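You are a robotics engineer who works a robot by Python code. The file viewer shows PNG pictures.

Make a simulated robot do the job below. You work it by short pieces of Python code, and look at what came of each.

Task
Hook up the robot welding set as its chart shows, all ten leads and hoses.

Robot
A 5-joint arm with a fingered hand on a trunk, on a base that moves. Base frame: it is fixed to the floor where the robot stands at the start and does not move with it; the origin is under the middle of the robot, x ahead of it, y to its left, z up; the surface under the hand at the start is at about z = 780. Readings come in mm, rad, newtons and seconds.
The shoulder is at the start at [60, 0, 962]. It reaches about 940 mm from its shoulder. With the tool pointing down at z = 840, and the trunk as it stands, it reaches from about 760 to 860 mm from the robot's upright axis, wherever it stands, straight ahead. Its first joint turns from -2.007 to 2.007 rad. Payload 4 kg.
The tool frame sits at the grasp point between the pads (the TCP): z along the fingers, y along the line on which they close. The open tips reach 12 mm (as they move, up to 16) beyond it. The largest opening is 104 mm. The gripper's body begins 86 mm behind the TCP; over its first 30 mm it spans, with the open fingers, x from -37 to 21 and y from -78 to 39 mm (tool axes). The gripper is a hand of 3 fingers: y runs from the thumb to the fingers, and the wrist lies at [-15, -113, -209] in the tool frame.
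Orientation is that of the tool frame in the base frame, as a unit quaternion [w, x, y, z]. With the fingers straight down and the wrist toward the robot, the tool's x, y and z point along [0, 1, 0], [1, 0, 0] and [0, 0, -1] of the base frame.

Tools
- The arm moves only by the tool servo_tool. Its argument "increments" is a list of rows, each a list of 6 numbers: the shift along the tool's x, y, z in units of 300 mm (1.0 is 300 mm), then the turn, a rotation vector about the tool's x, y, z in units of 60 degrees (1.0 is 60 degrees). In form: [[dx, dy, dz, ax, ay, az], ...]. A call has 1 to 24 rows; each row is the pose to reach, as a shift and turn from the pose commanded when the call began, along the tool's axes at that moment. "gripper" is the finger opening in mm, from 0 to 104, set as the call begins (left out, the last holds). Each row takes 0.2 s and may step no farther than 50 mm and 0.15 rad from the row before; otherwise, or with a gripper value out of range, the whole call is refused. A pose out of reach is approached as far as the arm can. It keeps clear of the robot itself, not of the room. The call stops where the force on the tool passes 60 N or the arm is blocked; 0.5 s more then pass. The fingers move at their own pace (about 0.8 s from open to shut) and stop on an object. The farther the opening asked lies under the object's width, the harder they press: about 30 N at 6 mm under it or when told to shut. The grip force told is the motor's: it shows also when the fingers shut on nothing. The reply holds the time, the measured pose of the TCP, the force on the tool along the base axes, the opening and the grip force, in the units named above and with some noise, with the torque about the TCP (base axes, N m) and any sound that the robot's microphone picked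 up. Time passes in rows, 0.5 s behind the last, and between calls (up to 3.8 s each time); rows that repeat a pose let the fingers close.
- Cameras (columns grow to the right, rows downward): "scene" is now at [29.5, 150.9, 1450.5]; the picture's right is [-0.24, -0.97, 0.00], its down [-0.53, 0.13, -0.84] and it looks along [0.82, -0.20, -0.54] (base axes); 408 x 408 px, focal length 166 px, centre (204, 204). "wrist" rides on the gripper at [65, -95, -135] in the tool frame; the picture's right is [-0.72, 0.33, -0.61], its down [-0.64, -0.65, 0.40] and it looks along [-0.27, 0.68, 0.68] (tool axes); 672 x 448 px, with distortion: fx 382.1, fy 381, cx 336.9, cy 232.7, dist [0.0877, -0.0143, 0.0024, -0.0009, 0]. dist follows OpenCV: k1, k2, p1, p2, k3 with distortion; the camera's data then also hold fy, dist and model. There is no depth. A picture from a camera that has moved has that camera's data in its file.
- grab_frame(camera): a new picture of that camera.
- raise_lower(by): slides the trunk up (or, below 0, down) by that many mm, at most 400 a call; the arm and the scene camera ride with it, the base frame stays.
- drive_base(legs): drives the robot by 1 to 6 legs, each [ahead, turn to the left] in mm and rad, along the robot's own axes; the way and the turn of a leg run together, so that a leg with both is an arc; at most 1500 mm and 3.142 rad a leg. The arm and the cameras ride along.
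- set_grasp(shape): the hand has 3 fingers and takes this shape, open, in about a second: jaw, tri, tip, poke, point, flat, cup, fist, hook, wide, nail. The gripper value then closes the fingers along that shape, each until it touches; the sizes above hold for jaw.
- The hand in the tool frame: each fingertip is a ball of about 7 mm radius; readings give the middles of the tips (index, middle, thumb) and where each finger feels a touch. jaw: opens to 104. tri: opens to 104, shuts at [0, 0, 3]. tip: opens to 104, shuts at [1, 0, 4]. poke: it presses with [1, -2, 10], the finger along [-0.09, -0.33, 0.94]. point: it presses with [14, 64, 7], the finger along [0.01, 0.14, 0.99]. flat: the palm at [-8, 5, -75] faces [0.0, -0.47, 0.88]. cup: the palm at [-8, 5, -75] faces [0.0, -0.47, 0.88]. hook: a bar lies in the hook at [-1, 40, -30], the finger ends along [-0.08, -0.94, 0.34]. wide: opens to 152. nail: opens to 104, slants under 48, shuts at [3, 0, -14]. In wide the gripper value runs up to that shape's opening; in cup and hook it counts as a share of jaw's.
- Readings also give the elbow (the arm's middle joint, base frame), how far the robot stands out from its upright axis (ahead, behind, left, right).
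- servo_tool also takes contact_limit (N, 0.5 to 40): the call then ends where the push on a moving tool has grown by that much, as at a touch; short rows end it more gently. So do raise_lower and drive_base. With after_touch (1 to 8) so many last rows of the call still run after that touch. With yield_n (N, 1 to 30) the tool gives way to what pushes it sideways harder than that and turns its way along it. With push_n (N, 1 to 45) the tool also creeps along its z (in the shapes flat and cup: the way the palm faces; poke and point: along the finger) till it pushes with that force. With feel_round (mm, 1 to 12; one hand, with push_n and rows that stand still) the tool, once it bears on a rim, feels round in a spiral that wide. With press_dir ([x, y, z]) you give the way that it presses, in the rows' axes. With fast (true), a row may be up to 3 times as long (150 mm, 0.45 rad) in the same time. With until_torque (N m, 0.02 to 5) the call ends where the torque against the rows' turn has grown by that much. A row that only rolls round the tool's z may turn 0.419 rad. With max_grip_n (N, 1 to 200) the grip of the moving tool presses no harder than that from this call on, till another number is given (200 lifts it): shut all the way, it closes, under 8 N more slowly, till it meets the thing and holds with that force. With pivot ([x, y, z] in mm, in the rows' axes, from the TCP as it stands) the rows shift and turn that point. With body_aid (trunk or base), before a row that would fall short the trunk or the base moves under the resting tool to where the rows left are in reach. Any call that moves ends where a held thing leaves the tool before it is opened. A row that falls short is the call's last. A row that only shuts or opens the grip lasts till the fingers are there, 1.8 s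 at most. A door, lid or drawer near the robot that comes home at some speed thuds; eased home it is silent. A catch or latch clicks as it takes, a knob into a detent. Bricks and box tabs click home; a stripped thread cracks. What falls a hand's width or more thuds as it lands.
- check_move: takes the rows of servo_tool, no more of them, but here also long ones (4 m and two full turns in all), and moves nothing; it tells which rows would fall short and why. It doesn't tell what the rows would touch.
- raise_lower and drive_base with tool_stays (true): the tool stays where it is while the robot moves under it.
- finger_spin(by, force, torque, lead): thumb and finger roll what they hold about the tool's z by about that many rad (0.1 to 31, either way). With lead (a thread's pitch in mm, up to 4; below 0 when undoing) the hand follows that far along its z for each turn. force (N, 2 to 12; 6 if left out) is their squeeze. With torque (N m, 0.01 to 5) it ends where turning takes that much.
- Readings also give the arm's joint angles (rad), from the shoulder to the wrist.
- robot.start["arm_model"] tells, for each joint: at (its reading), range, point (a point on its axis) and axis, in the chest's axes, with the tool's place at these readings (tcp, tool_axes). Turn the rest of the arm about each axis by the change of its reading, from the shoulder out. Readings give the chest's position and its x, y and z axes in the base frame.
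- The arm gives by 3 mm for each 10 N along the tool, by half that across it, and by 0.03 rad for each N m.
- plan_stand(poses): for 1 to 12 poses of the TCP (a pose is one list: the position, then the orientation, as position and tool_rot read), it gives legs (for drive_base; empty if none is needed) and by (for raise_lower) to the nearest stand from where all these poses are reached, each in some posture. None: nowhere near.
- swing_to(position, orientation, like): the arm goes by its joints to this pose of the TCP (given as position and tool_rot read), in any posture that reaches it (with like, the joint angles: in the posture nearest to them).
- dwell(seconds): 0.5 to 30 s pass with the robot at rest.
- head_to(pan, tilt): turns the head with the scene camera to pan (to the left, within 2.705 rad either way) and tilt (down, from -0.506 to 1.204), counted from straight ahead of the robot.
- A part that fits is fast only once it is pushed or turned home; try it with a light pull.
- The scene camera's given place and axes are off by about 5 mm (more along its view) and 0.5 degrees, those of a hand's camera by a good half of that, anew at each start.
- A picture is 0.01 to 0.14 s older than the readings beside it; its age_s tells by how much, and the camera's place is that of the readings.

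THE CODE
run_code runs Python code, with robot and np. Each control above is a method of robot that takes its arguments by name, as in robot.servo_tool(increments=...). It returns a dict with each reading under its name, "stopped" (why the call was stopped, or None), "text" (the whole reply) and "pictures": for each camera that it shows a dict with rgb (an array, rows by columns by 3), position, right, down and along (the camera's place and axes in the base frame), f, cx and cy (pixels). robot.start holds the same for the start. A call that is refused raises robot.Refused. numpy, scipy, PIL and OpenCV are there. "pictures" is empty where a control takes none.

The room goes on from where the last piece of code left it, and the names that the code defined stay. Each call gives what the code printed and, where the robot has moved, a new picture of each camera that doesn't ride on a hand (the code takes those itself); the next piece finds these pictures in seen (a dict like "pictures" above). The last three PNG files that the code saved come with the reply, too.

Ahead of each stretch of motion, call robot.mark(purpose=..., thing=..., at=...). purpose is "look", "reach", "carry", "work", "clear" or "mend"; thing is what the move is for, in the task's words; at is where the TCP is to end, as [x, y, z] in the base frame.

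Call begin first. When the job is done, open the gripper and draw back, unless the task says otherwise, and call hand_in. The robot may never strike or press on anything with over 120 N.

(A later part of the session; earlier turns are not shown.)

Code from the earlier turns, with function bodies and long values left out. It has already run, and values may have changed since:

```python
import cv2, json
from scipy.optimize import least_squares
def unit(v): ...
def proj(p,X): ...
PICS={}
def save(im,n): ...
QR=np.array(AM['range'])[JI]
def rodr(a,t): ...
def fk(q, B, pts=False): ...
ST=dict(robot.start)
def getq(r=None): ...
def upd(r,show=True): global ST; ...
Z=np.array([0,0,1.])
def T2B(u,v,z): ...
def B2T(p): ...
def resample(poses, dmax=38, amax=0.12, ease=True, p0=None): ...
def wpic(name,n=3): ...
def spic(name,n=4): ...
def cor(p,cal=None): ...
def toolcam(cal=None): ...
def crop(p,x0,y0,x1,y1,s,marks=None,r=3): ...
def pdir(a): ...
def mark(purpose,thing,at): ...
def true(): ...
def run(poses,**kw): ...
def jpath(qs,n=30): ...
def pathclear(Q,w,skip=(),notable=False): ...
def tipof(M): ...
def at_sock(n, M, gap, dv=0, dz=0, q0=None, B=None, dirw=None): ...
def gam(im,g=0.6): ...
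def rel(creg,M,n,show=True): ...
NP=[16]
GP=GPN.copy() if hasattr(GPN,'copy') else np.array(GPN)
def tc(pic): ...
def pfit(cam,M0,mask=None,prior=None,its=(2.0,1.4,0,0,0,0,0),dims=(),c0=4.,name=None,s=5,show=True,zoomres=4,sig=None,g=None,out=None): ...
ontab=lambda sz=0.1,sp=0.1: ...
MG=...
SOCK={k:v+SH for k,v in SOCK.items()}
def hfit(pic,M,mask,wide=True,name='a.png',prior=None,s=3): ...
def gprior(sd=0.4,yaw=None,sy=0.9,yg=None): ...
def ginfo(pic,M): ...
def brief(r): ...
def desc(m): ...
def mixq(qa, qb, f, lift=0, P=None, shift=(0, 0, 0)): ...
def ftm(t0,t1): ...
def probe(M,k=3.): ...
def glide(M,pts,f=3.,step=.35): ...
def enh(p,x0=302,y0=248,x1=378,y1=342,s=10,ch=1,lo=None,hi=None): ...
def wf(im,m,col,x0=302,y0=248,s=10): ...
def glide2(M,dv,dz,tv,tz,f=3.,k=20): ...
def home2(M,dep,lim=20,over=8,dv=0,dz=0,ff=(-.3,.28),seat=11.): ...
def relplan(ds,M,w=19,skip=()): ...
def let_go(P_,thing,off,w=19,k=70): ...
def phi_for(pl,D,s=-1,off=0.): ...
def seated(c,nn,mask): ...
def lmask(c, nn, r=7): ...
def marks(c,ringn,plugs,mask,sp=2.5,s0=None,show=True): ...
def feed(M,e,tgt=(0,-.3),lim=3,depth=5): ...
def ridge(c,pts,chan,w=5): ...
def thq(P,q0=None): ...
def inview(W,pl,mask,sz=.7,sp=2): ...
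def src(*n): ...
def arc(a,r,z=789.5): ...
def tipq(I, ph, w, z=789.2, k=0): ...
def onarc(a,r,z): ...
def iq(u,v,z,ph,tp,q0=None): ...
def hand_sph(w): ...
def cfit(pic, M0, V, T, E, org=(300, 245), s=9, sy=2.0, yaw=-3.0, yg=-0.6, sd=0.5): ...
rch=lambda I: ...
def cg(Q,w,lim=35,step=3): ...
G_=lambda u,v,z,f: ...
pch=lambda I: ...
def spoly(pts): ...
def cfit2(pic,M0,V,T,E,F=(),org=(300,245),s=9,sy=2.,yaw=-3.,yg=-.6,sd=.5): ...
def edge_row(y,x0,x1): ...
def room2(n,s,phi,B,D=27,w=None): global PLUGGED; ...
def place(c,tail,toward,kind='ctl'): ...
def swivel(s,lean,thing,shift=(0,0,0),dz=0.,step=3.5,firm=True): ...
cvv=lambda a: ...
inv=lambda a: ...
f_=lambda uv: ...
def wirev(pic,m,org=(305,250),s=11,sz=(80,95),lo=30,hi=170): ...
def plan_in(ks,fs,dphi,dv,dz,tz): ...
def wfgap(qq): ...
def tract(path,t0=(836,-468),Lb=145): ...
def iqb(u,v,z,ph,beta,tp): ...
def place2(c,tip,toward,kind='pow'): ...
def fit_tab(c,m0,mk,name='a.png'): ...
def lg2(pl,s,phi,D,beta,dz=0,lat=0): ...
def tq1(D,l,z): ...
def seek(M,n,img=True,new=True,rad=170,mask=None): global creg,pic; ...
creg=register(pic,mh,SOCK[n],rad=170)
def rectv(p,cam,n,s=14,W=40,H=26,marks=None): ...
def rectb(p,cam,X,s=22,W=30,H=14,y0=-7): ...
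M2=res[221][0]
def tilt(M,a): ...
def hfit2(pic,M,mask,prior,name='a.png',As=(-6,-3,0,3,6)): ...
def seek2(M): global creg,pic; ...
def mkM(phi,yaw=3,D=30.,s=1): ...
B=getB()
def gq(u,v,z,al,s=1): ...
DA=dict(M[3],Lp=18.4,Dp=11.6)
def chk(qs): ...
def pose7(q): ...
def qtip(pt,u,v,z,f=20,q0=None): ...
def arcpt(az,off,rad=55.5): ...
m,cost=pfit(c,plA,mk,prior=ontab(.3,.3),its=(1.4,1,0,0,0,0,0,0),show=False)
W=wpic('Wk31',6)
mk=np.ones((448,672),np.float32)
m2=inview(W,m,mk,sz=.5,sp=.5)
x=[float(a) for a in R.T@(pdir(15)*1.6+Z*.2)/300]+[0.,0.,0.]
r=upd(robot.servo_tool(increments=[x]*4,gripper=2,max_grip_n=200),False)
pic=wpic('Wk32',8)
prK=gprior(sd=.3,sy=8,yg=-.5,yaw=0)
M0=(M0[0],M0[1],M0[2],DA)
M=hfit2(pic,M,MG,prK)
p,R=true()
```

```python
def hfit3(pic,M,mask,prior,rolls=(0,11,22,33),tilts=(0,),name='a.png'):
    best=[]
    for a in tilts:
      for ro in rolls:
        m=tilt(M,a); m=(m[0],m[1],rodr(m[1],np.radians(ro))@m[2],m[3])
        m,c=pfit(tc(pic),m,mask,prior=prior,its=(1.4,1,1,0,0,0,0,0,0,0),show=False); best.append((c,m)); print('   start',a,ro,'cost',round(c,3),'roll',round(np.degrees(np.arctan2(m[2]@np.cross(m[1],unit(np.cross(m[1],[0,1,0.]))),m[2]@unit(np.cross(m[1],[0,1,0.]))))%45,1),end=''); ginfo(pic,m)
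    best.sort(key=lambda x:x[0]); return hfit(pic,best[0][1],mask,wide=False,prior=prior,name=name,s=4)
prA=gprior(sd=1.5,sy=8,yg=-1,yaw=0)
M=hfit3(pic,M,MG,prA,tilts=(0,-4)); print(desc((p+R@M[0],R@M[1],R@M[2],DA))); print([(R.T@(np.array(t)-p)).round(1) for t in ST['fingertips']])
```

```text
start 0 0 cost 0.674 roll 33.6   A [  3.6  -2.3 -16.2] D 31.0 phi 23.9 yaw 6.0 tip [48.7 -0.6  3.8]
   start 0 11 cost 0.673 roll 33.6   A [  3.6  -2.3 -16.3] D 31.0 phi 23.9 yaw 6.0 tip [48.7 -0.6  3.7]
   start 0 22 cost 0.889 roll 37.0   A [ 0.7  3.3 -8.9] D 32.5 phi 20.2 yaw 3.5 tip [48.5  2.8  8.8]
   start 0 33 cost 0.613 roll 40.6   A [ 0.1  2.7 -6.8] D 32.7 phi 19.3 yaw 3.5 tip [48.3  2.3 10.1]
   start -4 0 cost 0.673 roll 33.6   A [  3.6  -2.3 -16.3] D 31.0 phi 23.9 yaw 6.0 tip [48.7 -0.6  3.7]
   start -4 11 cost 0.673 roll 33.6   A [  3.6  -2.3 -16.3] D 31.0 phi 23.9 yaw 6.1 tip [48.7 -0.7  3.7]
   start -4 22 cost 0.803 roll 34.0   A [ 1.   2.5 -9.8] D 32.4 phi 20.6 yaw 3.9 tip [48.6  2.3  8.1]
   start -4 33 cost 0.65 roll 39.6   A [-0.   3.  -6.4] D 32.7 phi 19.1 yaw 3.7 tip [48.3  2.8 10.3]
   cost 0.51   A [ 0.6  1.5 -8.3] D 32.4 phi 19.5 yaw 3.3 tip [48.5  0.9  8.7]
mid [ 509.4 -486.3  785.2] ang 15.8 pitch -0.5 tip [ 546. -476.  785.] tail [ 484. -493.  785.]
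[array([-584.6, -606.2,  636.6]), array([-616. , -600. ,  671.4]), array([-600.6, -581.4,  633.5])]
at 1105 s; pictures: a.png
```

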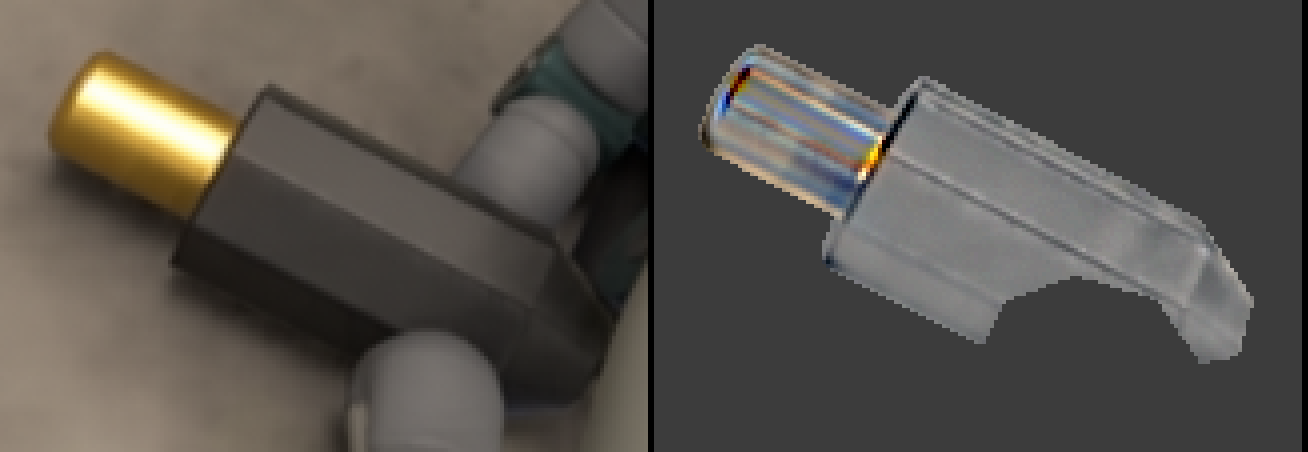

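```python
print(ST['fingertips'],ST['touch'])
c=cor(pic); mw=(p+R@M[0],R@M[1],R@M[2],DA)
ray=unit(mw[0]-c['position']); mw=(mw[0]-ray*7,mw[1],mw[2],dict(DA,W=20.2))
for dims in (('W',),('W','L','Dp','Lp')):
    m,cost=pfit(c,mw,MG,prior=ontab(.3,1),its=(1,0,0,0,0,0,0,0,0),show=False,dims=dims,name='a.png',s=4); print(round(cost,3),desc(m),m[3])
c31=cor(PICS['Wk31']); m,cost=pfit(c31,m2,mk,prior=ontab(.3,1),its=(1,0,0,0,0,0,0,0,0),show=False,dims=('W','L','Dp','Lp'),name='b.png',s=4); print(round(cost,3),desc(m),m[3])
# plug B, held, for comparison
for k in ('V222','V225'):
    mB_,cost=pfit(tc(PICS[k]),hfit(PICS[k],M2,MG,wide=True,prior=prK,name=None),MG,prior=prK,its=(0,)*8,show=False,dims=('W','L')); print(k,round(cost,3),mB_[3])
```

```text
[[3.1, 12.2, -12.1], [-9.5, -2.4, -55.2], [2.0, -17.4, -14.5]] [[4.2, 8.2, -11.6], None, [3.4, -13.0, -11.0]]
0.514 mid [ 507.7 -483.3  790.1] ang 14.7 pitch -2.2 tip [ 545. -474.  789.] tail [ 483. -490.  791.] {'W': np.float64(20.19213958956466), 'L': 36.2, 'Lt': 10.3, 'Wr': 10.1, 'Dp': 11.6, 'Lp': 18.4, 'ch': 0.5}
0.462 mid [ 508.4 -483.1  790.1] ang 16.8 pitch 0.5 tip [ 544. -472.  790.] tail [ 483. -491.  790.] {'W': np.float64(20.16815602883508), 'L': np.float64(36.85665237311645), 'Lt': 10.3, 'Wr': 10.1, 'Dp': np.float64(12.412086774158801), 'Lp': np.float64(17.37442551957028), 'ch': 0.5}
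0.531 mid [ 504.  -481.1  790.1] ang 23.3 pitch -0.3 tip [ 539. -466.  790.] tail [ 480. -491.  790.] {'W': np.float64(20.339805315824805), 'L': np.float64(36.931690342255436), 'Lt': 10.3, 'Wr': 10.1, 'Dp': np.float64(12.459218743011858), 'Lp': np.float64(17.703027609911523), 'ch': 0.5}
   cost 0.77   A [  2.8  -0.4 -15.3] D 31.0 phi 5.8 yaw -0.0 tip [ 51.1  -3.2 -10.4]
V222 0.759 {'W': np.float64(20.824092763732292), 'L': np.float64(36.42435899356848), 'Lt': 10.3, 'Wr': 10.1, 'Dp': 11.55, 'Lp': 17.5, 'ch': 0.5}
   cost 0.79   A [  2.9  -0.6 -15.4] D 31.1 phi 7.1 yaw 5.1 tip [51.   1.  -9.4]
V225 0.795 {'W': np.float64(20.902344453306288), 'L': np.float64(36.289030354753045), 'Lt': 10.3, 'Wr': 10.1, 'Dp': 11.55, 'Lp': 17.5, 'ch': 0.5}
at 1105 s; pictures: a.png, b.png
```

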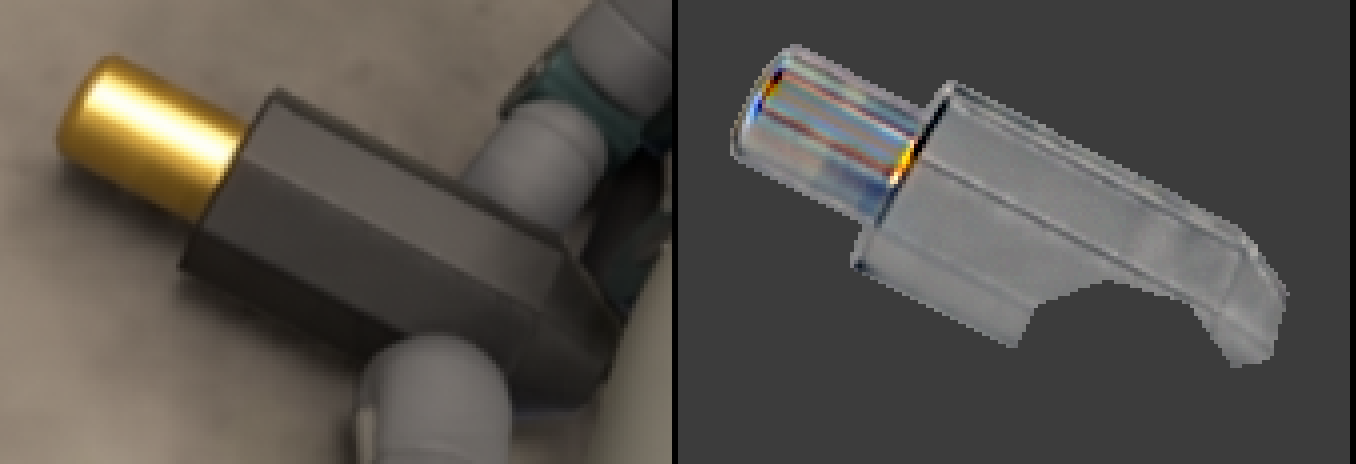

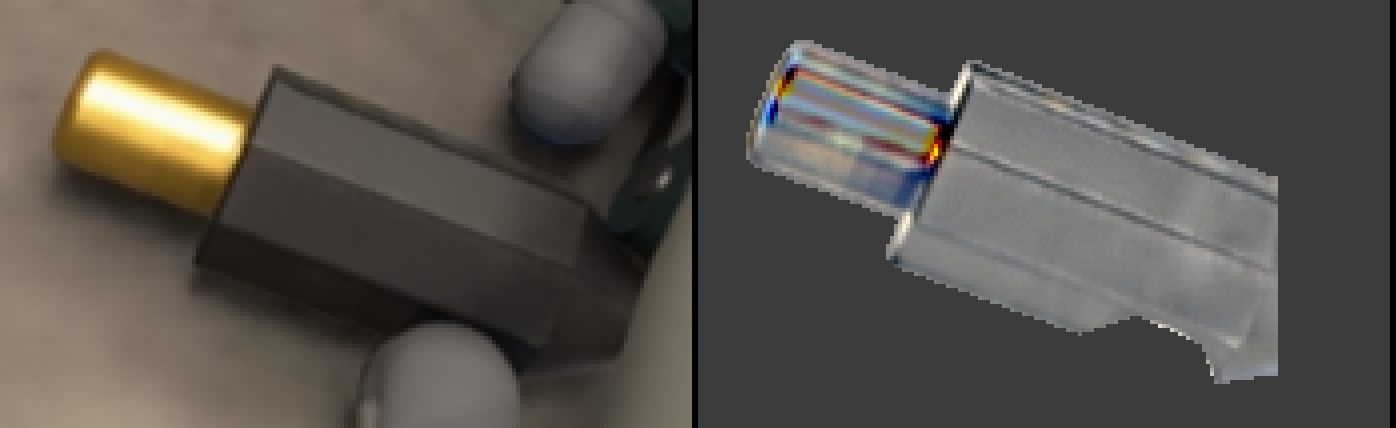

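```python
DA=dict(DA,W=20.4,L=36.7,Dp=12.2,Lp=17.7)
prK=gprior(sd=.6,sy=6,yg=-2.5,yaw=0)
m_=(R.T@(mw[0]-p),R.T@mw[1],R.T@mw[2],DA); M=hfit(pic,m_,MG,wide=False,prior=prK,name=None)
n='PS_MINUS'; qe,er=at_sock(n,M,40,dz=5,q0=np.array([0.05,0.85,1.76,0.36,2.02])); print(qe.round(2),er)
q0=getq(); Bt=np.array([835,-696,917.])
def bight(A,L1=392,L2=397):
    ch=A-Bt; c_=np.linalg.norm(ch); ex=ch/c_; a=(L1**2-L2**2+c_**2)/(2*c_); r_=np.sqrt(L1**2-a*a); dn=unit(-Z+ex*ex[2]); X=Bt+ex*a+dn*r_
    if X[2]<786: sd=np.cross(ex,dn); sd*=-np.sign(sd[0]); cs=(786-(Bt+ex*a)[2])/(dn[2]*r_); X=Bt+ex*a+r_*(dn*cs+sd*np.sqrt(1-cs*cs))
    return X
WP=[(0.,(497,-488,812)),(.03,(512,-484,900)),(.15,(560,-465,1060)),(.35,(610,-400,1190)),(.6,(660,-290,1190)),(.85,(730,-190,1085))]
qs=[mixq(q0,qe,f,P=P) for f,P in WP]+[qe]
for q in qs:
    pp,RR,Pj=fk(q,B,True); A=B2T(pp+RR@(M[0]-M[1]*47)); print(q.round(2),'tail',A.round(),'bight',bight(A).round(),'dir',B2T(RR@M[1]).round(2),'elbow',B2T(Pj[2]).round())
P_,Q=jpath(qs); print(pathclear(Q[10:],12),cg(Q,12)); chk(qs); print(len(resample(P_,30,.1)))
```

```text
cost 0.47   A [  2.1  -1.9 -12.7] D 32.0 phi 19.6 yaw 3.3 tip [49.  -2.5  4. ]
[0.02 0.73 2.05 0.09 2.07] 3.988401730518732e-13
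mix err 20.3
mix err 96.3
mix err 58.7
mix err 14.8
[ 1.19  1.5   2.39 -1.46  0.52] tail [ 482. -491.  811.] bight [ 518. -886.  786.] dir [ 0.96  0.27 -0.01] elbow [ 523. -568. 1277.]
[ 1.13  1.23  2.56 -1.35  0.57] tail [ 505. -495.  882.] bight [ 515. -880.  786.] dir [0.96 0.29 0.01] elbow [ 532. -550. 1369.]
[ 0.95  0.51  2.56 -0.57  0.75] tail [ 623. -520. 1032.] bight [ 479. -797.  786.] dir [0.94 0.32 0.09] elbow [ 467. -423. 1569.]
[ 0.69 -0.19  2.56  0.22  1.06] tail [ 646. -420. 1211.] bight [ 621. -383.  817.] dir [0.94 0.29 0.16] elbow [ 285. -290. 1631.]
[ 0.34 -0.14  2.56  0.28  1.45] tail [ 659. -292. 1193.] bight [ 685. -353.  801.] dir [0.95 0.28 0.16] elbow [ 299. -301. 1632.]
[0.08 0.36 2.36 0.09 1.84] tail [ 715. -191. 1084.] bight [ 588. -421.  786.] dir [0.98 0.17 0.08] elbow [ 462. -270. 1595.]
[0.02 0.73 2.05 0.09 2.07] tail [ 776. -152.  992.] bight [ 580. -429.  786.] dir [ 1. -0. -0.] elbow [ 556. -235. 1519.]
[('table', 31.5, (0, 0)), ('PS_PLUS', 50.7, (24, 200)), ('PS', 63.2, (54, 200))] {'red1': ((27.9, 24), 210)}
would fall short: row 3, 4, 5, 6, 7 (row 3: joint 3 at its end (1 is at the shoulder); short by 195.0 mm and 0.14 rad; another posture of the arm reaches the last pose; with body_aid the robot looks for a place from which the rows are in reach)
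fingertips at the last pose, as now bent (base frame): [[808.0, 59.0, 981.0], [787.0, 39.0, 1018.0], [801.0, 78.0, 1001.0]]
33
at 1105 s; pictures: scene
```

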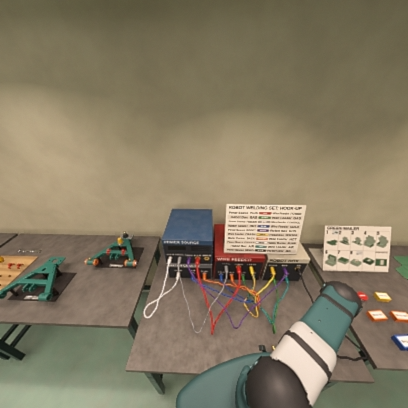

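```python
def qat(P,S_,roll,qi):
    T=T2B(*P); G=lambda q:fk(q,B)[0]+fk(q,B)[1]@GP
    o=least_squares(lambda x:G(np.r_[x,S_-x[1]-x[2],roll])-T,np.clip(qi[:3],QR[:3,0]+.02,QR[:3,1]-.02),bounds=(QR[:3,0]+.005,QR[:3,1]-.005)); x=o.x
    if np.linalg.norm(o.fun)>1: print('err',np.linalg.norm(o.fun).round(1))
    return np.r_[x,S_-x[1]-x[2],roll]
WP=[((497,-489,812),2.43,.52),((530,-508,890),2.5,.55),((585,-555,1040),2.62,.58),((610,-555,1170),2.72,.65),((635,-440,1215),2.85,1.0),((650,-290,1180),2.92,1.5),((680,-185,1080),2.9,1.95)]
qs=[]; qi=q0
for P,S_,ro in WP: qi=qat(P,S_,ro,qi); qs.append(qi)
qe,er=at_sock(n,M,45,dz=6,q0=qe); qs.append(qe)
for q in qs:
    pp,RR,Pj=fk(q,B,True); A=B2T(pp+RR@(M[0]-M[1]*47)); print(q.round(2),'tail',A.round(),'bight',bight(A).round(),'dir',B2T(RR@M[1]).round(2),'elbow',B2T(Pj[2]).round())
P_,Q=jpath(qs); print(pathclear(Q[10:],12),cg(Q,12),Q[:,2].max().round(2)); chk([Q[i] for i in range(15,len(Q),15)]); print(len(resample(P_,30,.1)))
```

```text
[ 1.18  1.5   2.39 -1.46  0.52] tail [ 483. -492.  811.] bight [ 518. -886.  786.] dir [ 0.96  0.27 -0.01] elbow [ 524. -568. 1277.]
[ 1.14  1.12  2.54 -1.17  0.55] tail [ 516. -511.  889.] bight [ 523. -894.  786.] dir [ 0.96  0.29 -0.02] elbow [ 523. -544. 1404.]
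[ 1.11  0.43  2.54 -0.35  0.58] tail [ 571. -558. 1040.] bight [ 502. -855.  786.] dir [ 0.95  0.3  -0.06] elbow [ 430. -430. 1584.]
[1.07 0.05 2.4  0.27 0.65] tail [ 596. -558. 1170.] bight [ 496. -549.  786.] dir [ 0.95  0.29 -0.07] elbow [ 349. -340. 1628.]
[ 0.78 -0.13  2.41  0.57  1.  ] tail [ 620. -442. 1215.] bight [ 590. -406.  821.] dir [ 0.96  0.26 -0.05] elbow [ 305. -298. 1632.]
[ 0.34 -0.09  2.49  0.52  1.5 ] tail [ 635. -292. 1180.] bight [ 671. -363.  791.] dir [ 0.97  0.23 -0.05] elbow [ 318. -302. 1632.]
[0.03 0.3  2.45 0.15 1.95] tail [ 665. -185. 1080.] bight [ 573. -435.  786.] dir [ 0.99  0.1  -0.02] elbow [ 442. -267. 1604.]
[0.02 0.72 2.07 0.08 2.07] tail [ 771. -152.  993.] bight [ 578. -431.  786.] dir [ 1. -0.  0.] elbow [ 553. -235. 1521.]
[('table', 31.8, (0, 0)), ('PS_PLUS', 54.6, (24, 230)), ('PS', 68.1, (54, 230))] {'red1': ((27.5, 24), 240)} 2.54
every row is in reach
fingertips at the last pose, as now bent (base frame): [[803.0, 57.0, 982.0], [782.0, 37.0, 1019.0], [796.0, 76.0, 1002.0]]
36
at 1105 s; pictures: scene
```

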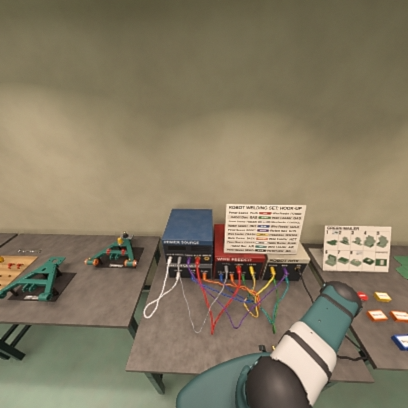

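```python
QS=qs; mark('carry','black plug to PS_MINUS',fk(qe,B)[0])
P_,Q=jpath(QS[:4]); Pr=resample(P_[:31],8,.06,ease=False)+resample(P_[30:],24,.1); print(len(Pr)); r=run(Pr)
```

```text
27
t 1110.6 stop None T [ 601.8 -551.8 1106.8] F [-0.7 -0.1 -1. ] w 10.1 ff 30.1 q [1.08 0.16 2.47 0.06 0.62]
    touch: [[2.8, 8.9, -12.7], -, [1.2, -12.4, -13.6]]
t 1111.6 stop None T [ 611.8 -550.1 1152.3] F [ 0.1 -0.1 -0.5] w 10.1 ff 29.7 q [1.06 0.06 2.4  0.26 0.65]
    touch: [[2.7, 8.9, -13.1], -, [1.8, -12.2, -12.9]]
at 1112 s; pictures: scene
```

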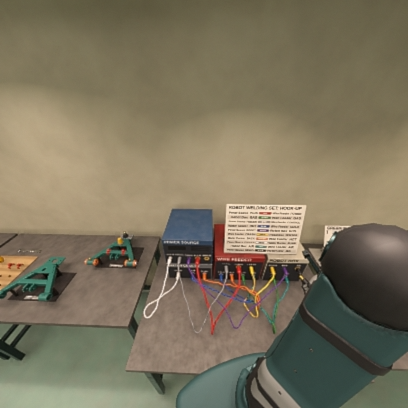

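```python
pic=wpic('Wk33',6); save(gam(crop(pic,0,0,672,448,2),.8),'b.png'); M=hfit(pic,M,MG,wide=True,prior=prK); S=spic('Sx44',3); save(gam(crop(S,130,190,408,408,4),.8),'c.png')
```

```text
cost 0.79   A [  3.4  -3.7 -16.6] D 32.2 phi 19.8 yaw 2.0 tip [50.4 -5.3  0.3]
at 1112 s; pictures: b.png, a.png, c.png
```

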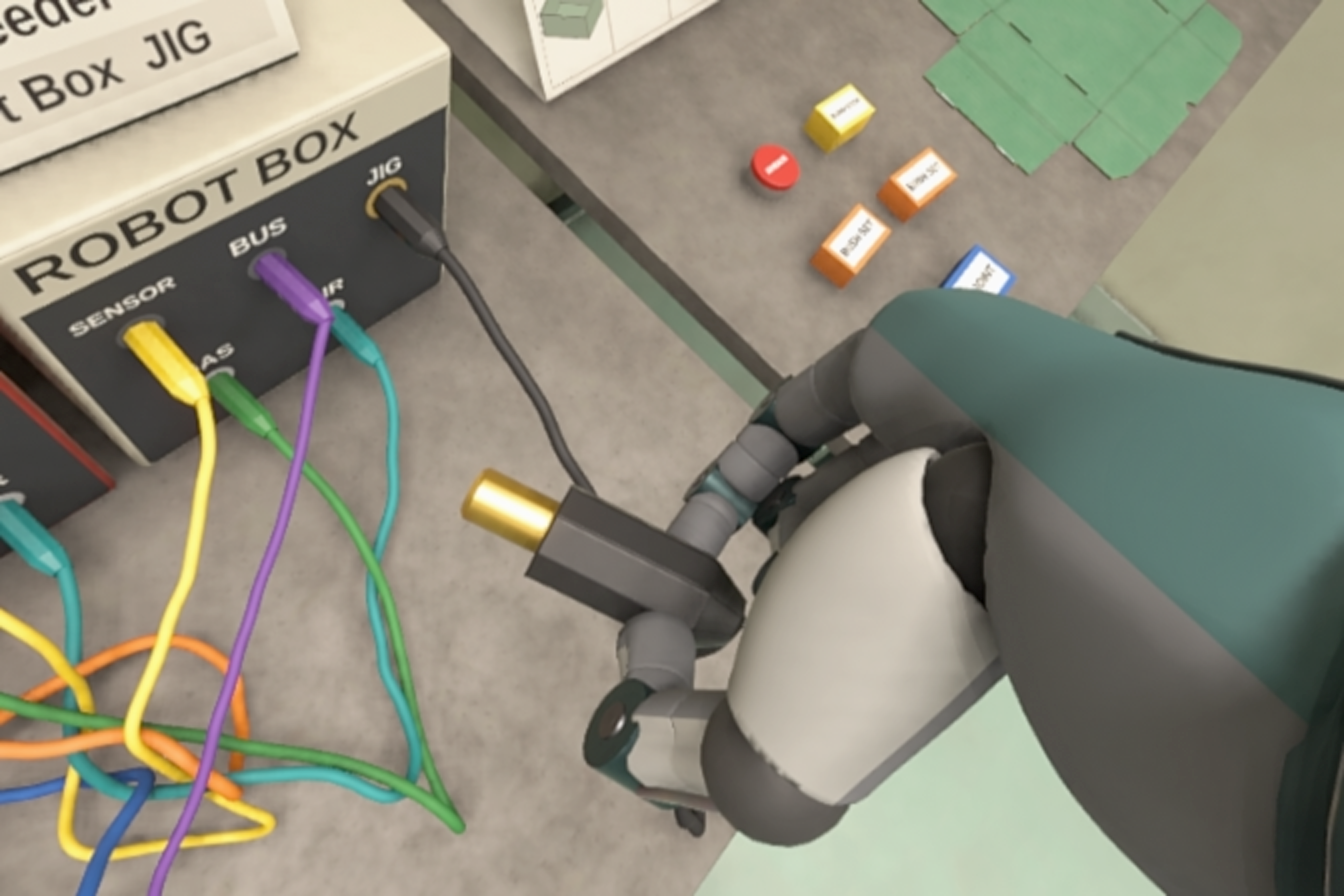

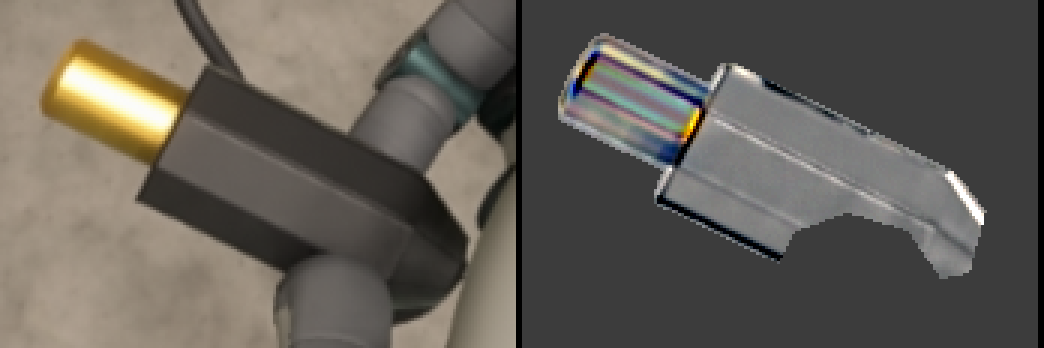

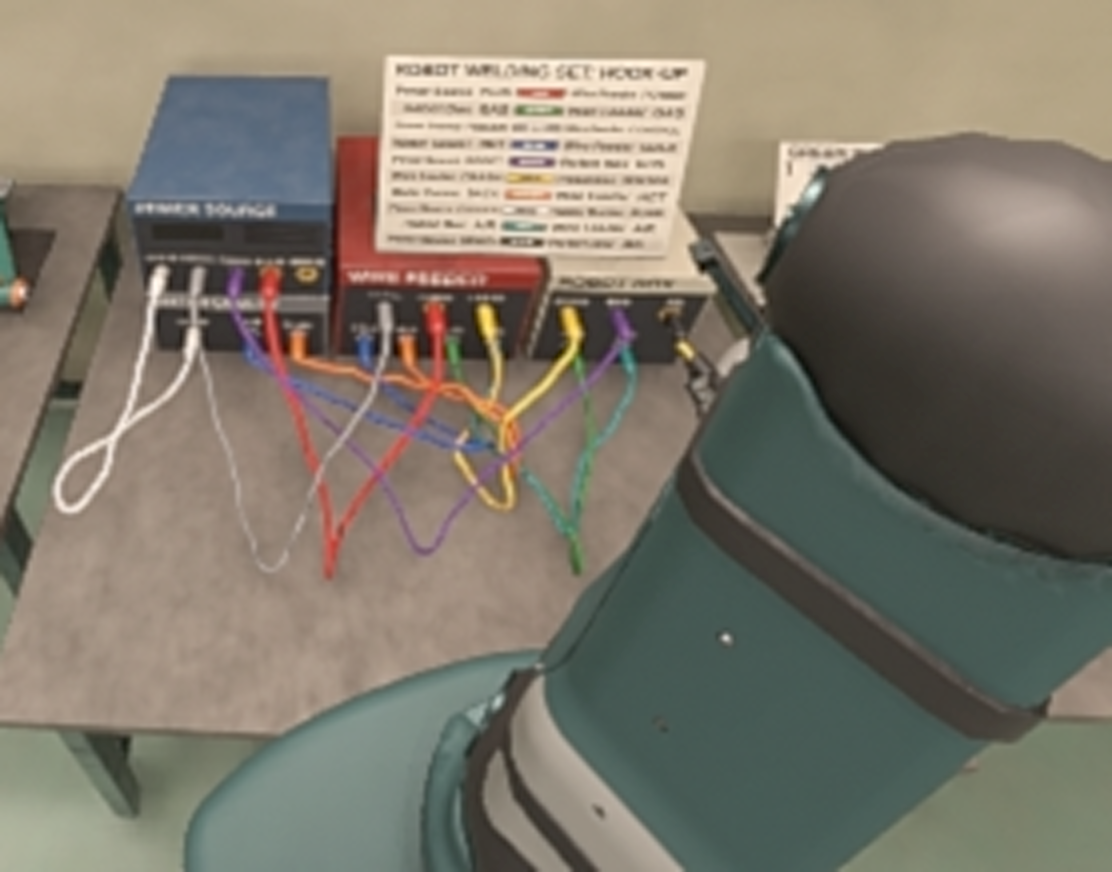

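```python
WP=[((618,-515,1225),2.78,.8),((632,-420,1240),2.87,1.08),((640,-290,1190),2.94,1.5),((672,-185,1085),2.92,1.95)]
qs=[]; qi=getq()
for P,S_,ro in WP: qi=qat(P,S_,ro,qi); qs.append(qi)
qe,er=at_sock(n,M,45,dz=6,q0=qe); qs.append(qe)
P_,Q=jpath(qs); print(pathclear(Q,12),cg(Q,12),Q[:,2].max().round(2)); chk([Q[i] for i in range(10,len(Q),10)]); Pr=resample(P_,30,.1); print(len(Pr))
r=run(Pr)
```

```text
[('PS_PLUS', 52.6, (25, 150)), ('PS', 64.5, (54, 150)), ('PS_ROBOT', 89.2, (27, 150))] {'red1': ((24.3, 25), 150)} 2.49
every row is in reach
fingertips at the last pose, as now bent (base frame): [[801.0, 55.0, 978.0], [780.0, 32.0, 1017.0], [795.0, 74.0, 999.0]]
23
t 1116.8 stop None T [ 788.2 -145.8  974.4] F [-0.5 -0.7 -0.7] w 8.9 ff 29.6 q [0.01 0.74 2.06 0.1  2.1 ]
    touch: [[3.1, 9.2, -11.6], -, [2.4, -12.7, -11.9]]
at 1117 s; pictures: scene
```

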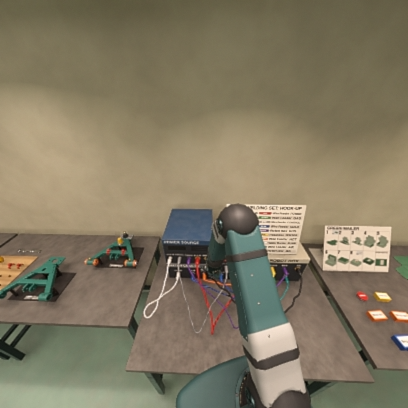

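```python
NP[0]+=1; pic=wpic('V%d'%NP[0],10); save(gam(crop(pic,0,0,672,448,2),.8),'c.png'); print(ST['touch'],ST['fingertips'])
prK=gprior(sd=.5,sy=8,yg=-2.7,yaw=0)
M=hfit3(pic,M,MG,prK,rolls=(0,15,30),tilts=(0,-5,5)); rel(cor(pic),M,n); S=spic('Sx45',3); save(gam(crop(S,130,190,408,408,4),.8),'b.png')
```

```text
[[3.1, 9.2, -11.6], None, [2.4, -12.7, -11.9]] [[3.1, 12.2, -12.1], [-9.3, -1.7, -59.5], [2.0, -17.4, -14.5]]
   start 0 0 cost 0.805 roll 3.6   A [  3.1  -3.4 -15.7] D 32.7 phi 18.5 yaw 3.4 tip [50.9 -3.9  0.2]
   start 0 15 cost 0.831 roll 4.1   A [  2.9  -2.6 -15. ] D 32.9 phi 18.4 yaw 3.0 tip [50.9 -3.4  0.9]
   start 0 30 cost 0.799 roll 3.4   A [  3.2  -3.5 -15.9] D 32.7 phi 18.3 yaw 3.2 tip [51.  -4.1 -0. ]
   start -5 0 cost 0.807 roll 3.5   A [  2.9  -3.1 -15.5] D 32.9 phi 15.4 yaw 1.0 tip [51.6 -5.6 -2. ]
   start -5 15 cost 0.846 roll 4.7   A [  2.8  -2.8 -15.1] D 32.9 phi 15.8 yaw 1.1 tip [51.5 -5.1 -1.3]
   start -5 30 cost 0.808 roll 3.4   A [  2.9  -3.1 -15.5] D 32.9 phi 15.4 yaw 0.9 tip [51.6 -5.6 -2.1]
   start 5 0 cost 0.803 roll 3.6   A [  3.1  -3.4 -15.7] D 32.7 phi 18.5 yaw 3.4 tip [50.9 -3.9  0.3]
   start 5 15 cost 0.831 roll 4.1   A [  2.9  -2.7 -15.1] D 32.8 phi 18.6 yaw 3.2 tip [50.8 -3.3  1.1]
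   start 5 30 cost 0.8 roll 3.4   A [  3.2  -3.5 -15.9] D 32.7 phi 18.4 yaw 3.2 tip [51.  -4.1 -0. ]
   cost 0.8   A [  3.1  -3.4 -15.8] D 32.8 phi 18.2 yaw 3.1 tip [51.1 -4.1 -0. ]
   tip(depth,left,up) [-44.4  -4.    2.2] dir [-2.4 -0.1]
at 1117 s; pictures: c.png, a.png, b.png
```

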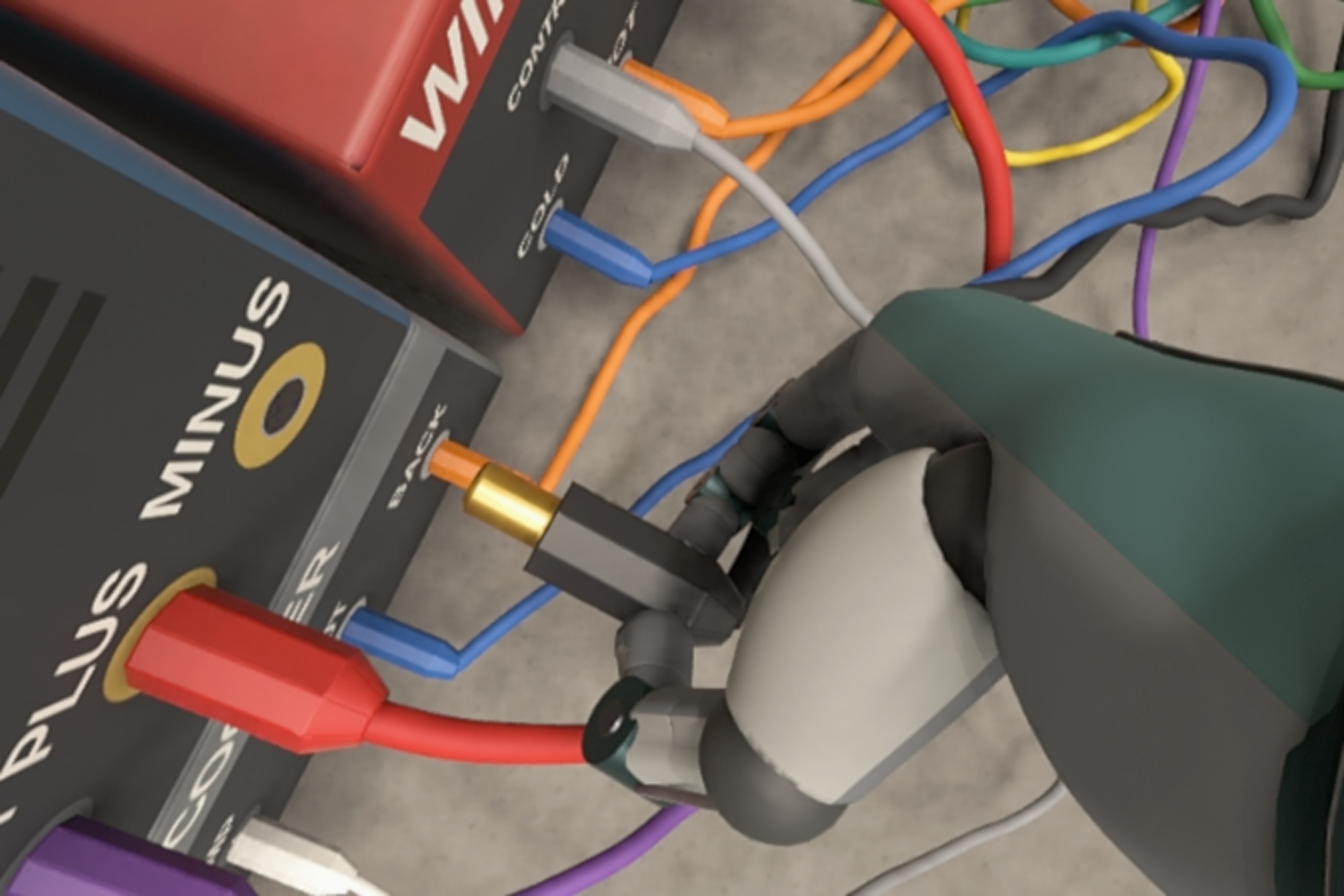

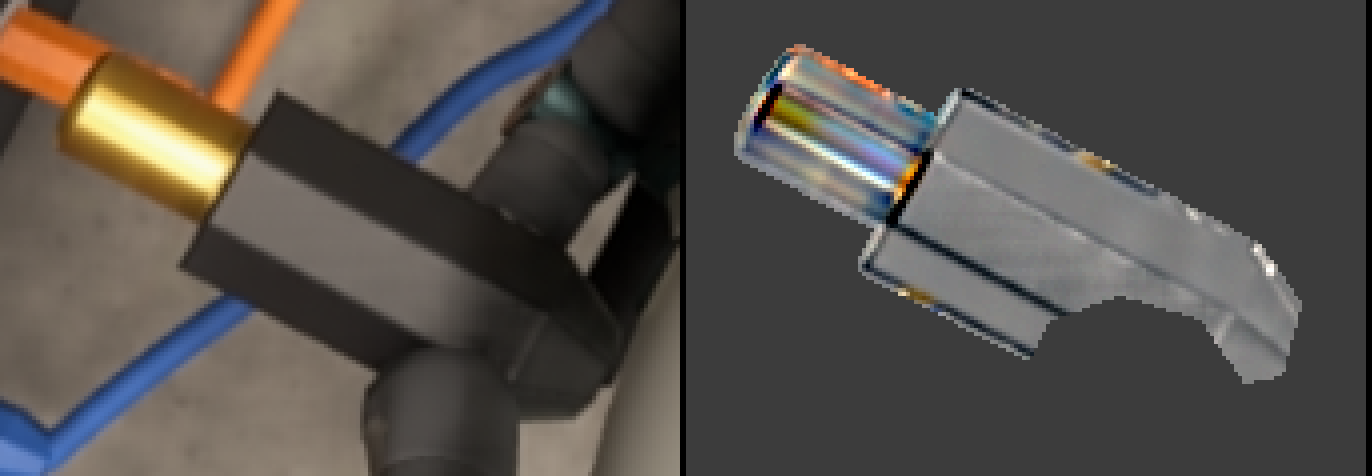

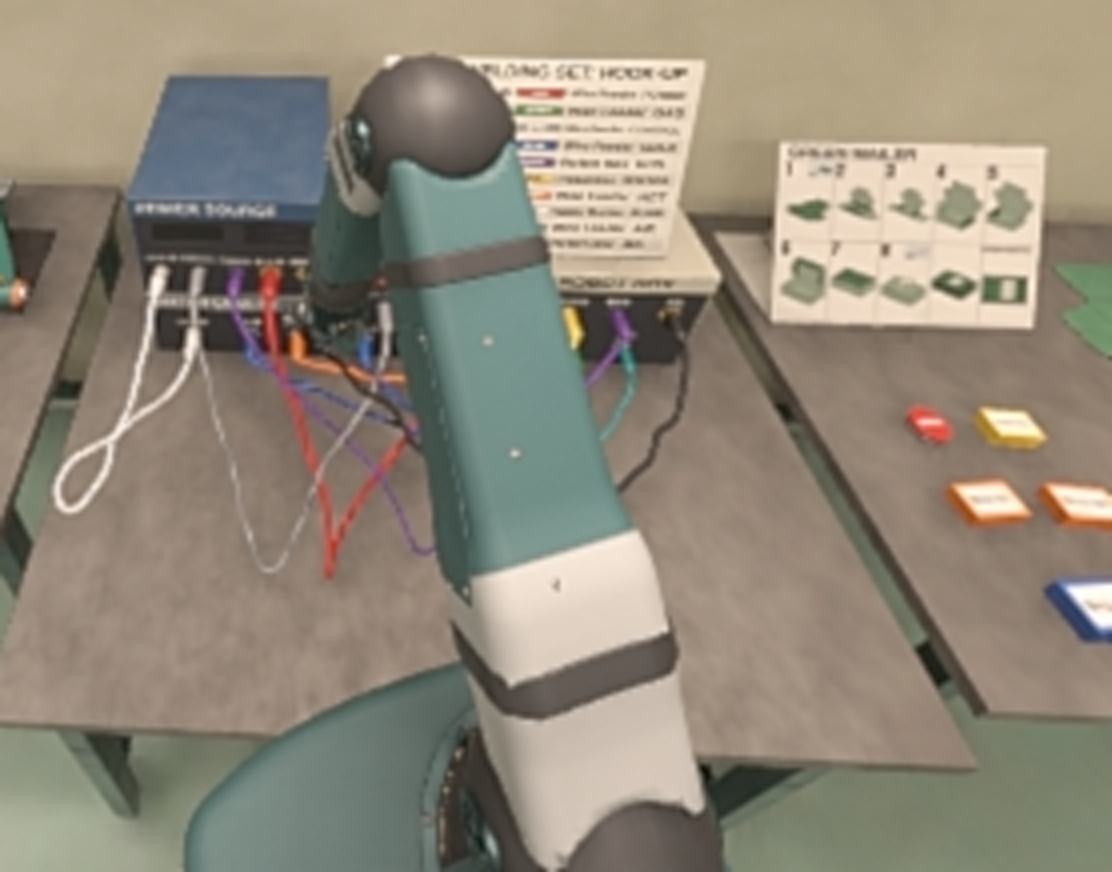

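```python
pic=wpic('V%d'%NP[0],24)
DB=dict(DA,W=20.85,L=36.35,Dp=11.9,Lp=17.9)
def rectp(p,M,s=18,x0=-50,x1=22,H=30):
    cam=toolcam(); X=M[0]; vz=unit(X-cam['position']); e2=unit(M[1]-vz*(M[1]@vz)); e1=np.cross(vz,e2)
    xs=(np.arange(int((x1-x0)*s))+.5)/s+x0; ys=(np.arange(H*s)+.5)/s-H/2; P=X+xs[None,:,None]*e2+ys[:,None,None]*e1
    uv=proj(cam,P.reshape(-1,3)).reshape(len(ys),len(xs),2).astype(np.float32)
    return cv2.remap(p['rgb'].astype(np.float32),uv[...,0],uv[...,1],cv2.INTER_CUBIC)
g_=lambda im:np.clip((np.clip(im,0,255)/255)**.7*480,0,255).astype(np.uint8)
ffa=lambda m:round(-np.degrees(np.arcsin(m[1]@unit(m[0]-toolcam()['position']))),1)
ims=[g_(rectp(pic,M))]
for a in (0,-5):
    m=tilt((M[0],M[1],M[2],DB),a); m=hfit(pic,m,MG,wide=False,prior=gprior(sd=1.5,sy=8,yg=-2.3,yaw=0),name=None); print('front face seen by',ffa(m))
mb=hfit(PICS['V226'],hfit(PICS['V226'],M2,MG,wide=True,prior=gprior(sd=.3,sy=8,yg=-.5,yaw=0),name=None),MG,wide=False,prior=gprior(sd=.3,sy=8,yg=-.5,yaw=0),name=None); print('B',ffa(mb)); ims.append(g_(rectp(PICS['V226'],mb)))
save(np.vstack(ims),'a.png')
```

```text
cost 0.78   A [  3.1  -3.3 -15.6] D 32.6 phi 18.8 yaw 3.7 tip [50.9 -3.5  0.8]
front face seen by -3.9
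   cost 0.78   A [  3.1  -3.3 -15.6] D 32.6 phi 18.8 yaw 3.7 tip [50.9 -3.5  0.8]
front face seen by -3.9
   cost 0.81   A [  2.8  -0.5 -15.1] D 30.9 phi 6.4 yaw 3.9 tip [50.9  0.1 -9.7]
   cost 0.81   A [  2.8  -0.5 -15.1] D 30.9 phi 6.4 yaw 3.9 tip [50.9  0.1 -9.7]
B 6.2
at 1117 s; pictures: a.png
```

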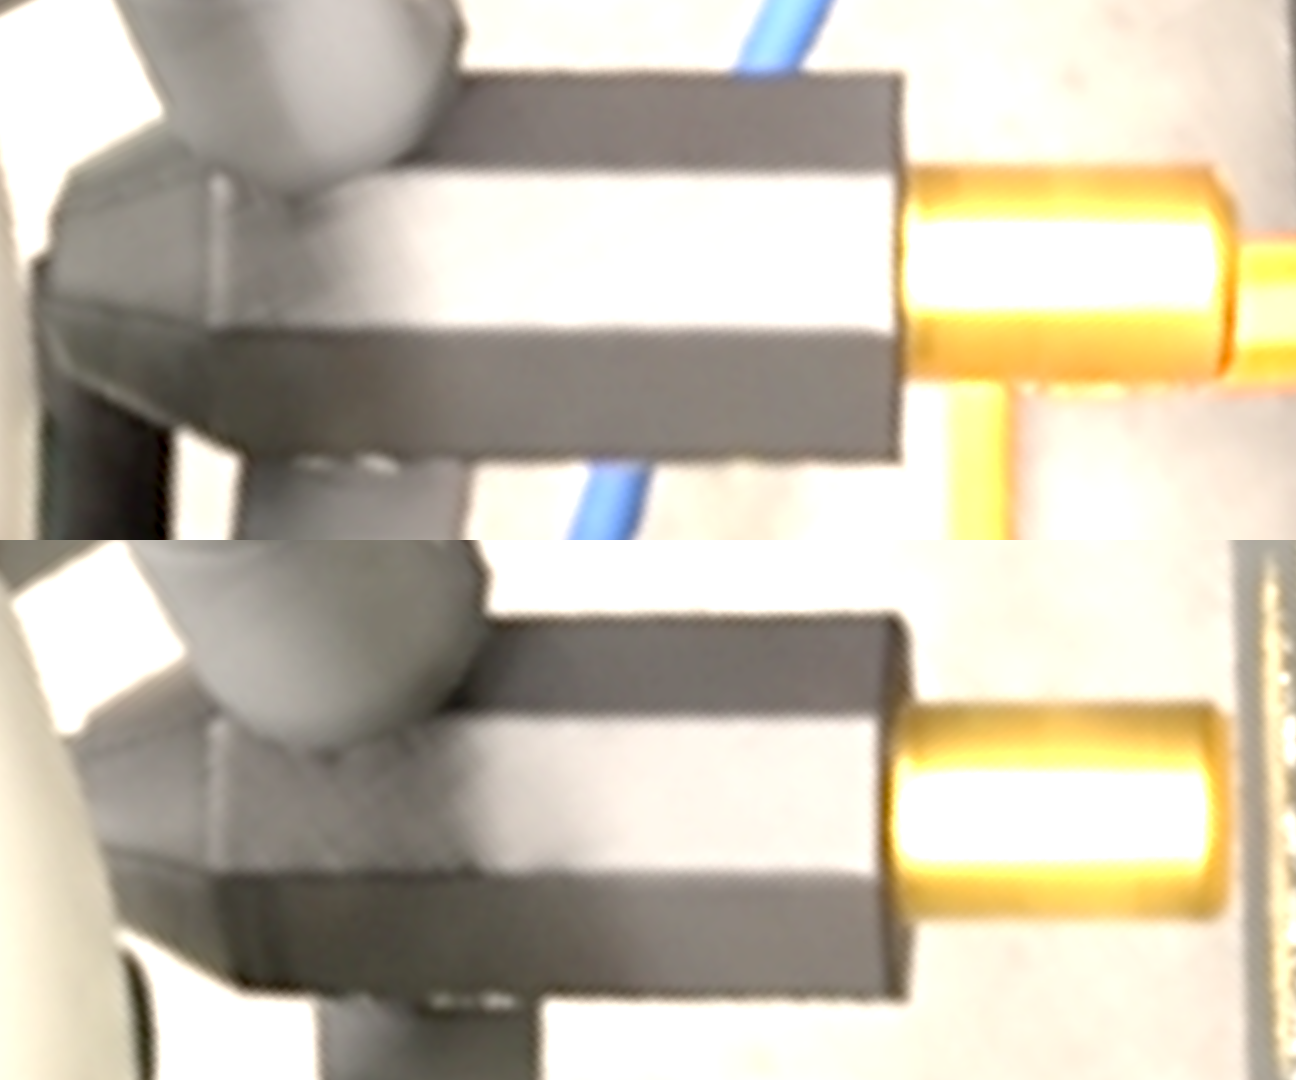

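```python
CAMP=toolcam()['position']
def prT(th,sth=.03,yg=-3.0,sd=.15):
    g=gprior(sd=sd,sy=30,yg=yg,yaw=0)
    return lambda m:np.r_[g(m),(-np.degrees(np.arcsin(m[1]@unit(m[0]-CAMP)))-th)/sth]
prK=prT(.5,.1); M=tilt((M[0],M[1],M[2],DB),-4); M,e,dw=seek(M,n,new=False); print(ffa(M),e,dw)
for dep in (-7,10,22):
    q1,er=at_sock(n,M,-dep,q0=getq()); pp,RR=fk(q1,B); print(dep,q1.round(2),pathclear([q1],11),cg([q1],11),B2T(pp+RR@CAMP).round())
```

```text
cost 0.77   A [  2.6  -3.  -14.3] D 34.0 phi 14.6 yaw 1.1 tip [52.8 -5.4 -1.2]
reg [0.1 1.9 0.6] [-0.1   0.14 -0.08] sd [0. 0. 0.] 11134 5.6
   tip(depth,left,up) [-43.5  -1.9  -4.3] dir [-3.5  3.6]
   ring [ 0.35 -0.13  0.13] -0.02 2.3
   tip(depth,left,up) [-43.1  -2.   -4.1] dir [-3.5  3.6]
   ray [ 0.38  0.13 -0.92]
0.8 [-43.117  -2.009  -4.137] [-3.548  3.561]
-7 [0.04 0.8  1.87 0.29 2.02] [('PS', 21.3, (54, 0)), ('PS_PLUS', 28.6, (26, 0)), ('WF', 52.1, (6, 0))] {'red1': ((28.1, 26), 0)} [ 857. -170. 1155.]
10 [0.05 0.83 1.81 0.33 2.01] [('PS', 14.3, (54, 0)), ('PS_PLUS', 24.1, (26, 0)), ('WF', 35.1, (6, 0))] {'red1': ((30.4, 26), 0)} [ 874. -170. 1155.]
22 [0.05 0.85 1.76 0.35 2.  ] [('PS', 13.8, (54, 0)), ('WF', 23.1, (6, 0)), ('PS_PLUS', 24.0, (26, 0))] {'red1': ((32.6, 27), 0)} [ 886. -170. 1155.]
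at 1117 s; pictures: a.png, b.png
```

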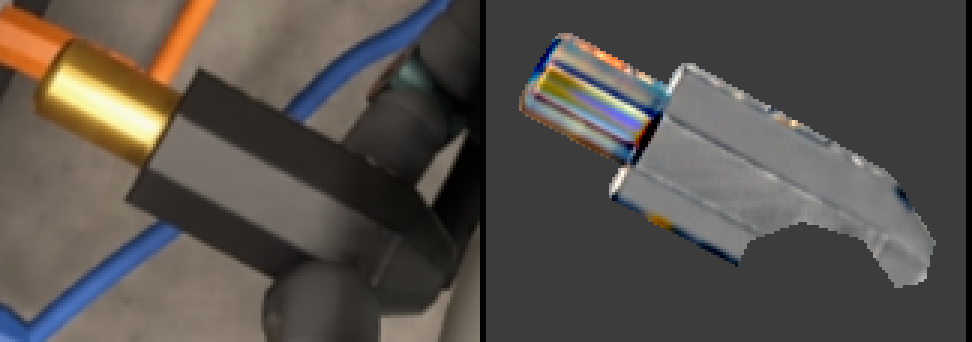

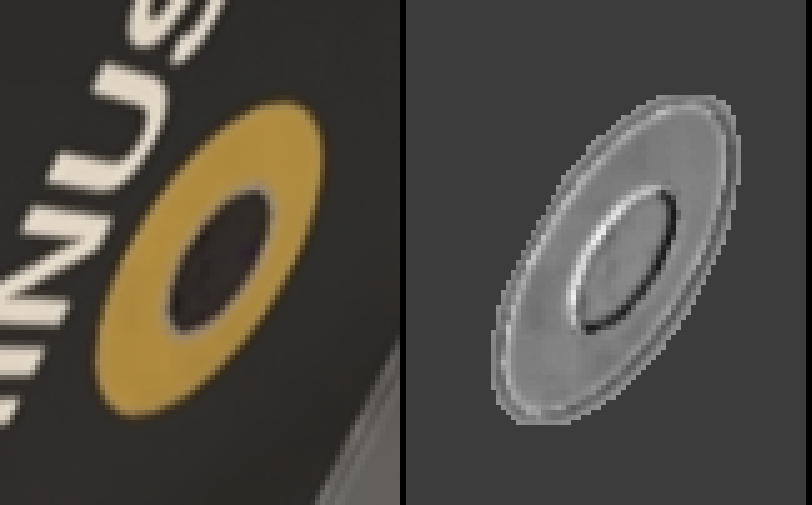

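```python
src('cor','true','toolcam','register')
print(B2T(pic['position']).round(1),B2T(cor(pic)['position']).round(1),B2T(creg['position']).round(1),B2T(SOCK[n]).round(1)); p,R=true(); print(B2T(p+R@CAMP).round(1),B2T(p+R@tipof(M)-SOCK[n]).round(1)); print(proj(cor(pic),SOCK[n]),proj(creg,SOCK[n]))
M=hfit(pic,(M[0]-M[1]*1.3,M[1],M[2],DB),MG,wide=True,prior=prK); print(ffa(M)); rel(cor(pic),M,n); rel(creg,M,n); save(gam(crop(pic,0,100,400,400,3),.8),'b.png')
```

```text
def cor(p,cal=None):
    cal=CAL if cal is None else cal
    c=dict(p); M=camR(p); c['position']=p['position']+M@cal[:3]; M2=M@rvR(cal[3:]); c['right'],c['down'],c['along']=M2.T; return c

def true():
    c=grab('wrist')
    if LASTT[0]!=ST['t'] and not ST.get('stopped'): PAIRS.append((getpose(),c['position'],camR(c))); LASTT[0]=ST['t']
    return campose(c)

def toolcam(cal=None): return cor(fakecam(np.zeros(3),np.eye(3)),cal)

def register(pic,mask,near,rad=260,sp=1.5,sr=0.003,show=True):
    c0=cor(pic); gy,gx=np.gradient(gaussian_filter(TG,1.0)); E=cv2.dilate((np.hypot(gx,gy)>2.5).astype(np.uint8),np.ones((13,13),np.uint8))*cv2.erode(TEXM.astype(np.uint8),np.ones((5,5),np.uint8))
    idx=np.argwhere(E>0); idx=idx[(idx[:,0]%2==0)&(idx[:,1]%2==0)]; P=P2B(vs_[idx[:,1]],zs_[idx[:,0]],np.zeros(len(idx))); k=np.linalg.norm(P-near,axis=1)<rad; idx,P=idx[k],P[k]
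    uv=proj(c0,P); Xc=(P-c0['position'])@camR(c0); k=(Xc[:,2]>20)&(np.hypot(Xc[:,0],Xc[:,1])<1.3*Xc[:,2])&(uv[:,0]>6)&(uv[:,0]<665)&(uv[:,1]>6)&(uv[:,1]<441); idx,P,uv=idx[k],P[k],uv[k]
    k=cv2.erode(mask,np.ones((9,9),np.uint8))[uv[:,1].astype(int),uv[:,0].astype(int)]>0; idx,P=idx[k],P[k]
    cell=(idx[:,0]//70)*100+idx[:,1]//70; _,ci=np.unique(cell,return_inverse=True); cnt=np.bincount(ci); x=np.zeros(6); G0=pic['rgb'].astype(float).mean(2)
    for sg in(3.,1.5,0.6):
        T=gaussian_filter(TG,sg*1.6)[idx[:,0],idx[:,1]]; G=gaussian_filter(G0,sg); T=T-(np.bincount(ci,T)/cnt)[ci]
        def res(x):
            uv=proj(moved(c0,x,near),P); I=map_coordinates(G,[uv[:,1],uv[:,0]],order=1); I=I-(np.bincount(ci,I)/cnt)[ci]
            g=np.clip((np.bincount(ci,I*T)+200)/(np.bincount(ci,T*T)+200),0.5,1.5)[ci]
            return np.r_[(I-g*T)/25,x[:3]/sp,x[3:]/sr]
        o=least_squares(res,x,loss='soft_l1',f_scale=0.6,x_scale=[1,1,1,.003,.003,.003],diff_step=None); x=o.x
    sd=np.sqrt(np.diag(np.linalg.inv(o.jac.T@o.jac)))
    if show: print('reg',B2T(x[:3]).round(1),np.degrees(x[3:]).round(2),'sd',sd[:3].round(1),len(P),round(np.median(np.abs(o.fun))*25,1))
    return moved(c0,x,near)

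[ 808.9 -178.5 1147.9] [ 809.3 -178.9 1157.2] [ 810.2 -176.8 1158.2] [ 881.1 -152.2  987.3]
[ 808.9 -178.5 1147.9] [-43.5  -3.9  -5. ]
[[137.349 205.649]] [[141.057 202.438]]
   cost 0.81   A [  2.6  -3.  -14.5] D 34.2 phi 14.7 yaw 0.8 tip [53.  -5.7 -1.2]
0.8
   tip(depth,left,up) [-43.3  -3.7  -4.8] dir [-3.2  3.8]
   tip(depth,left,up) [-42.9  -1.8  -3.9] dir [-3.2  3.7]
at 1117 s; pictures: a.png, b.png
```

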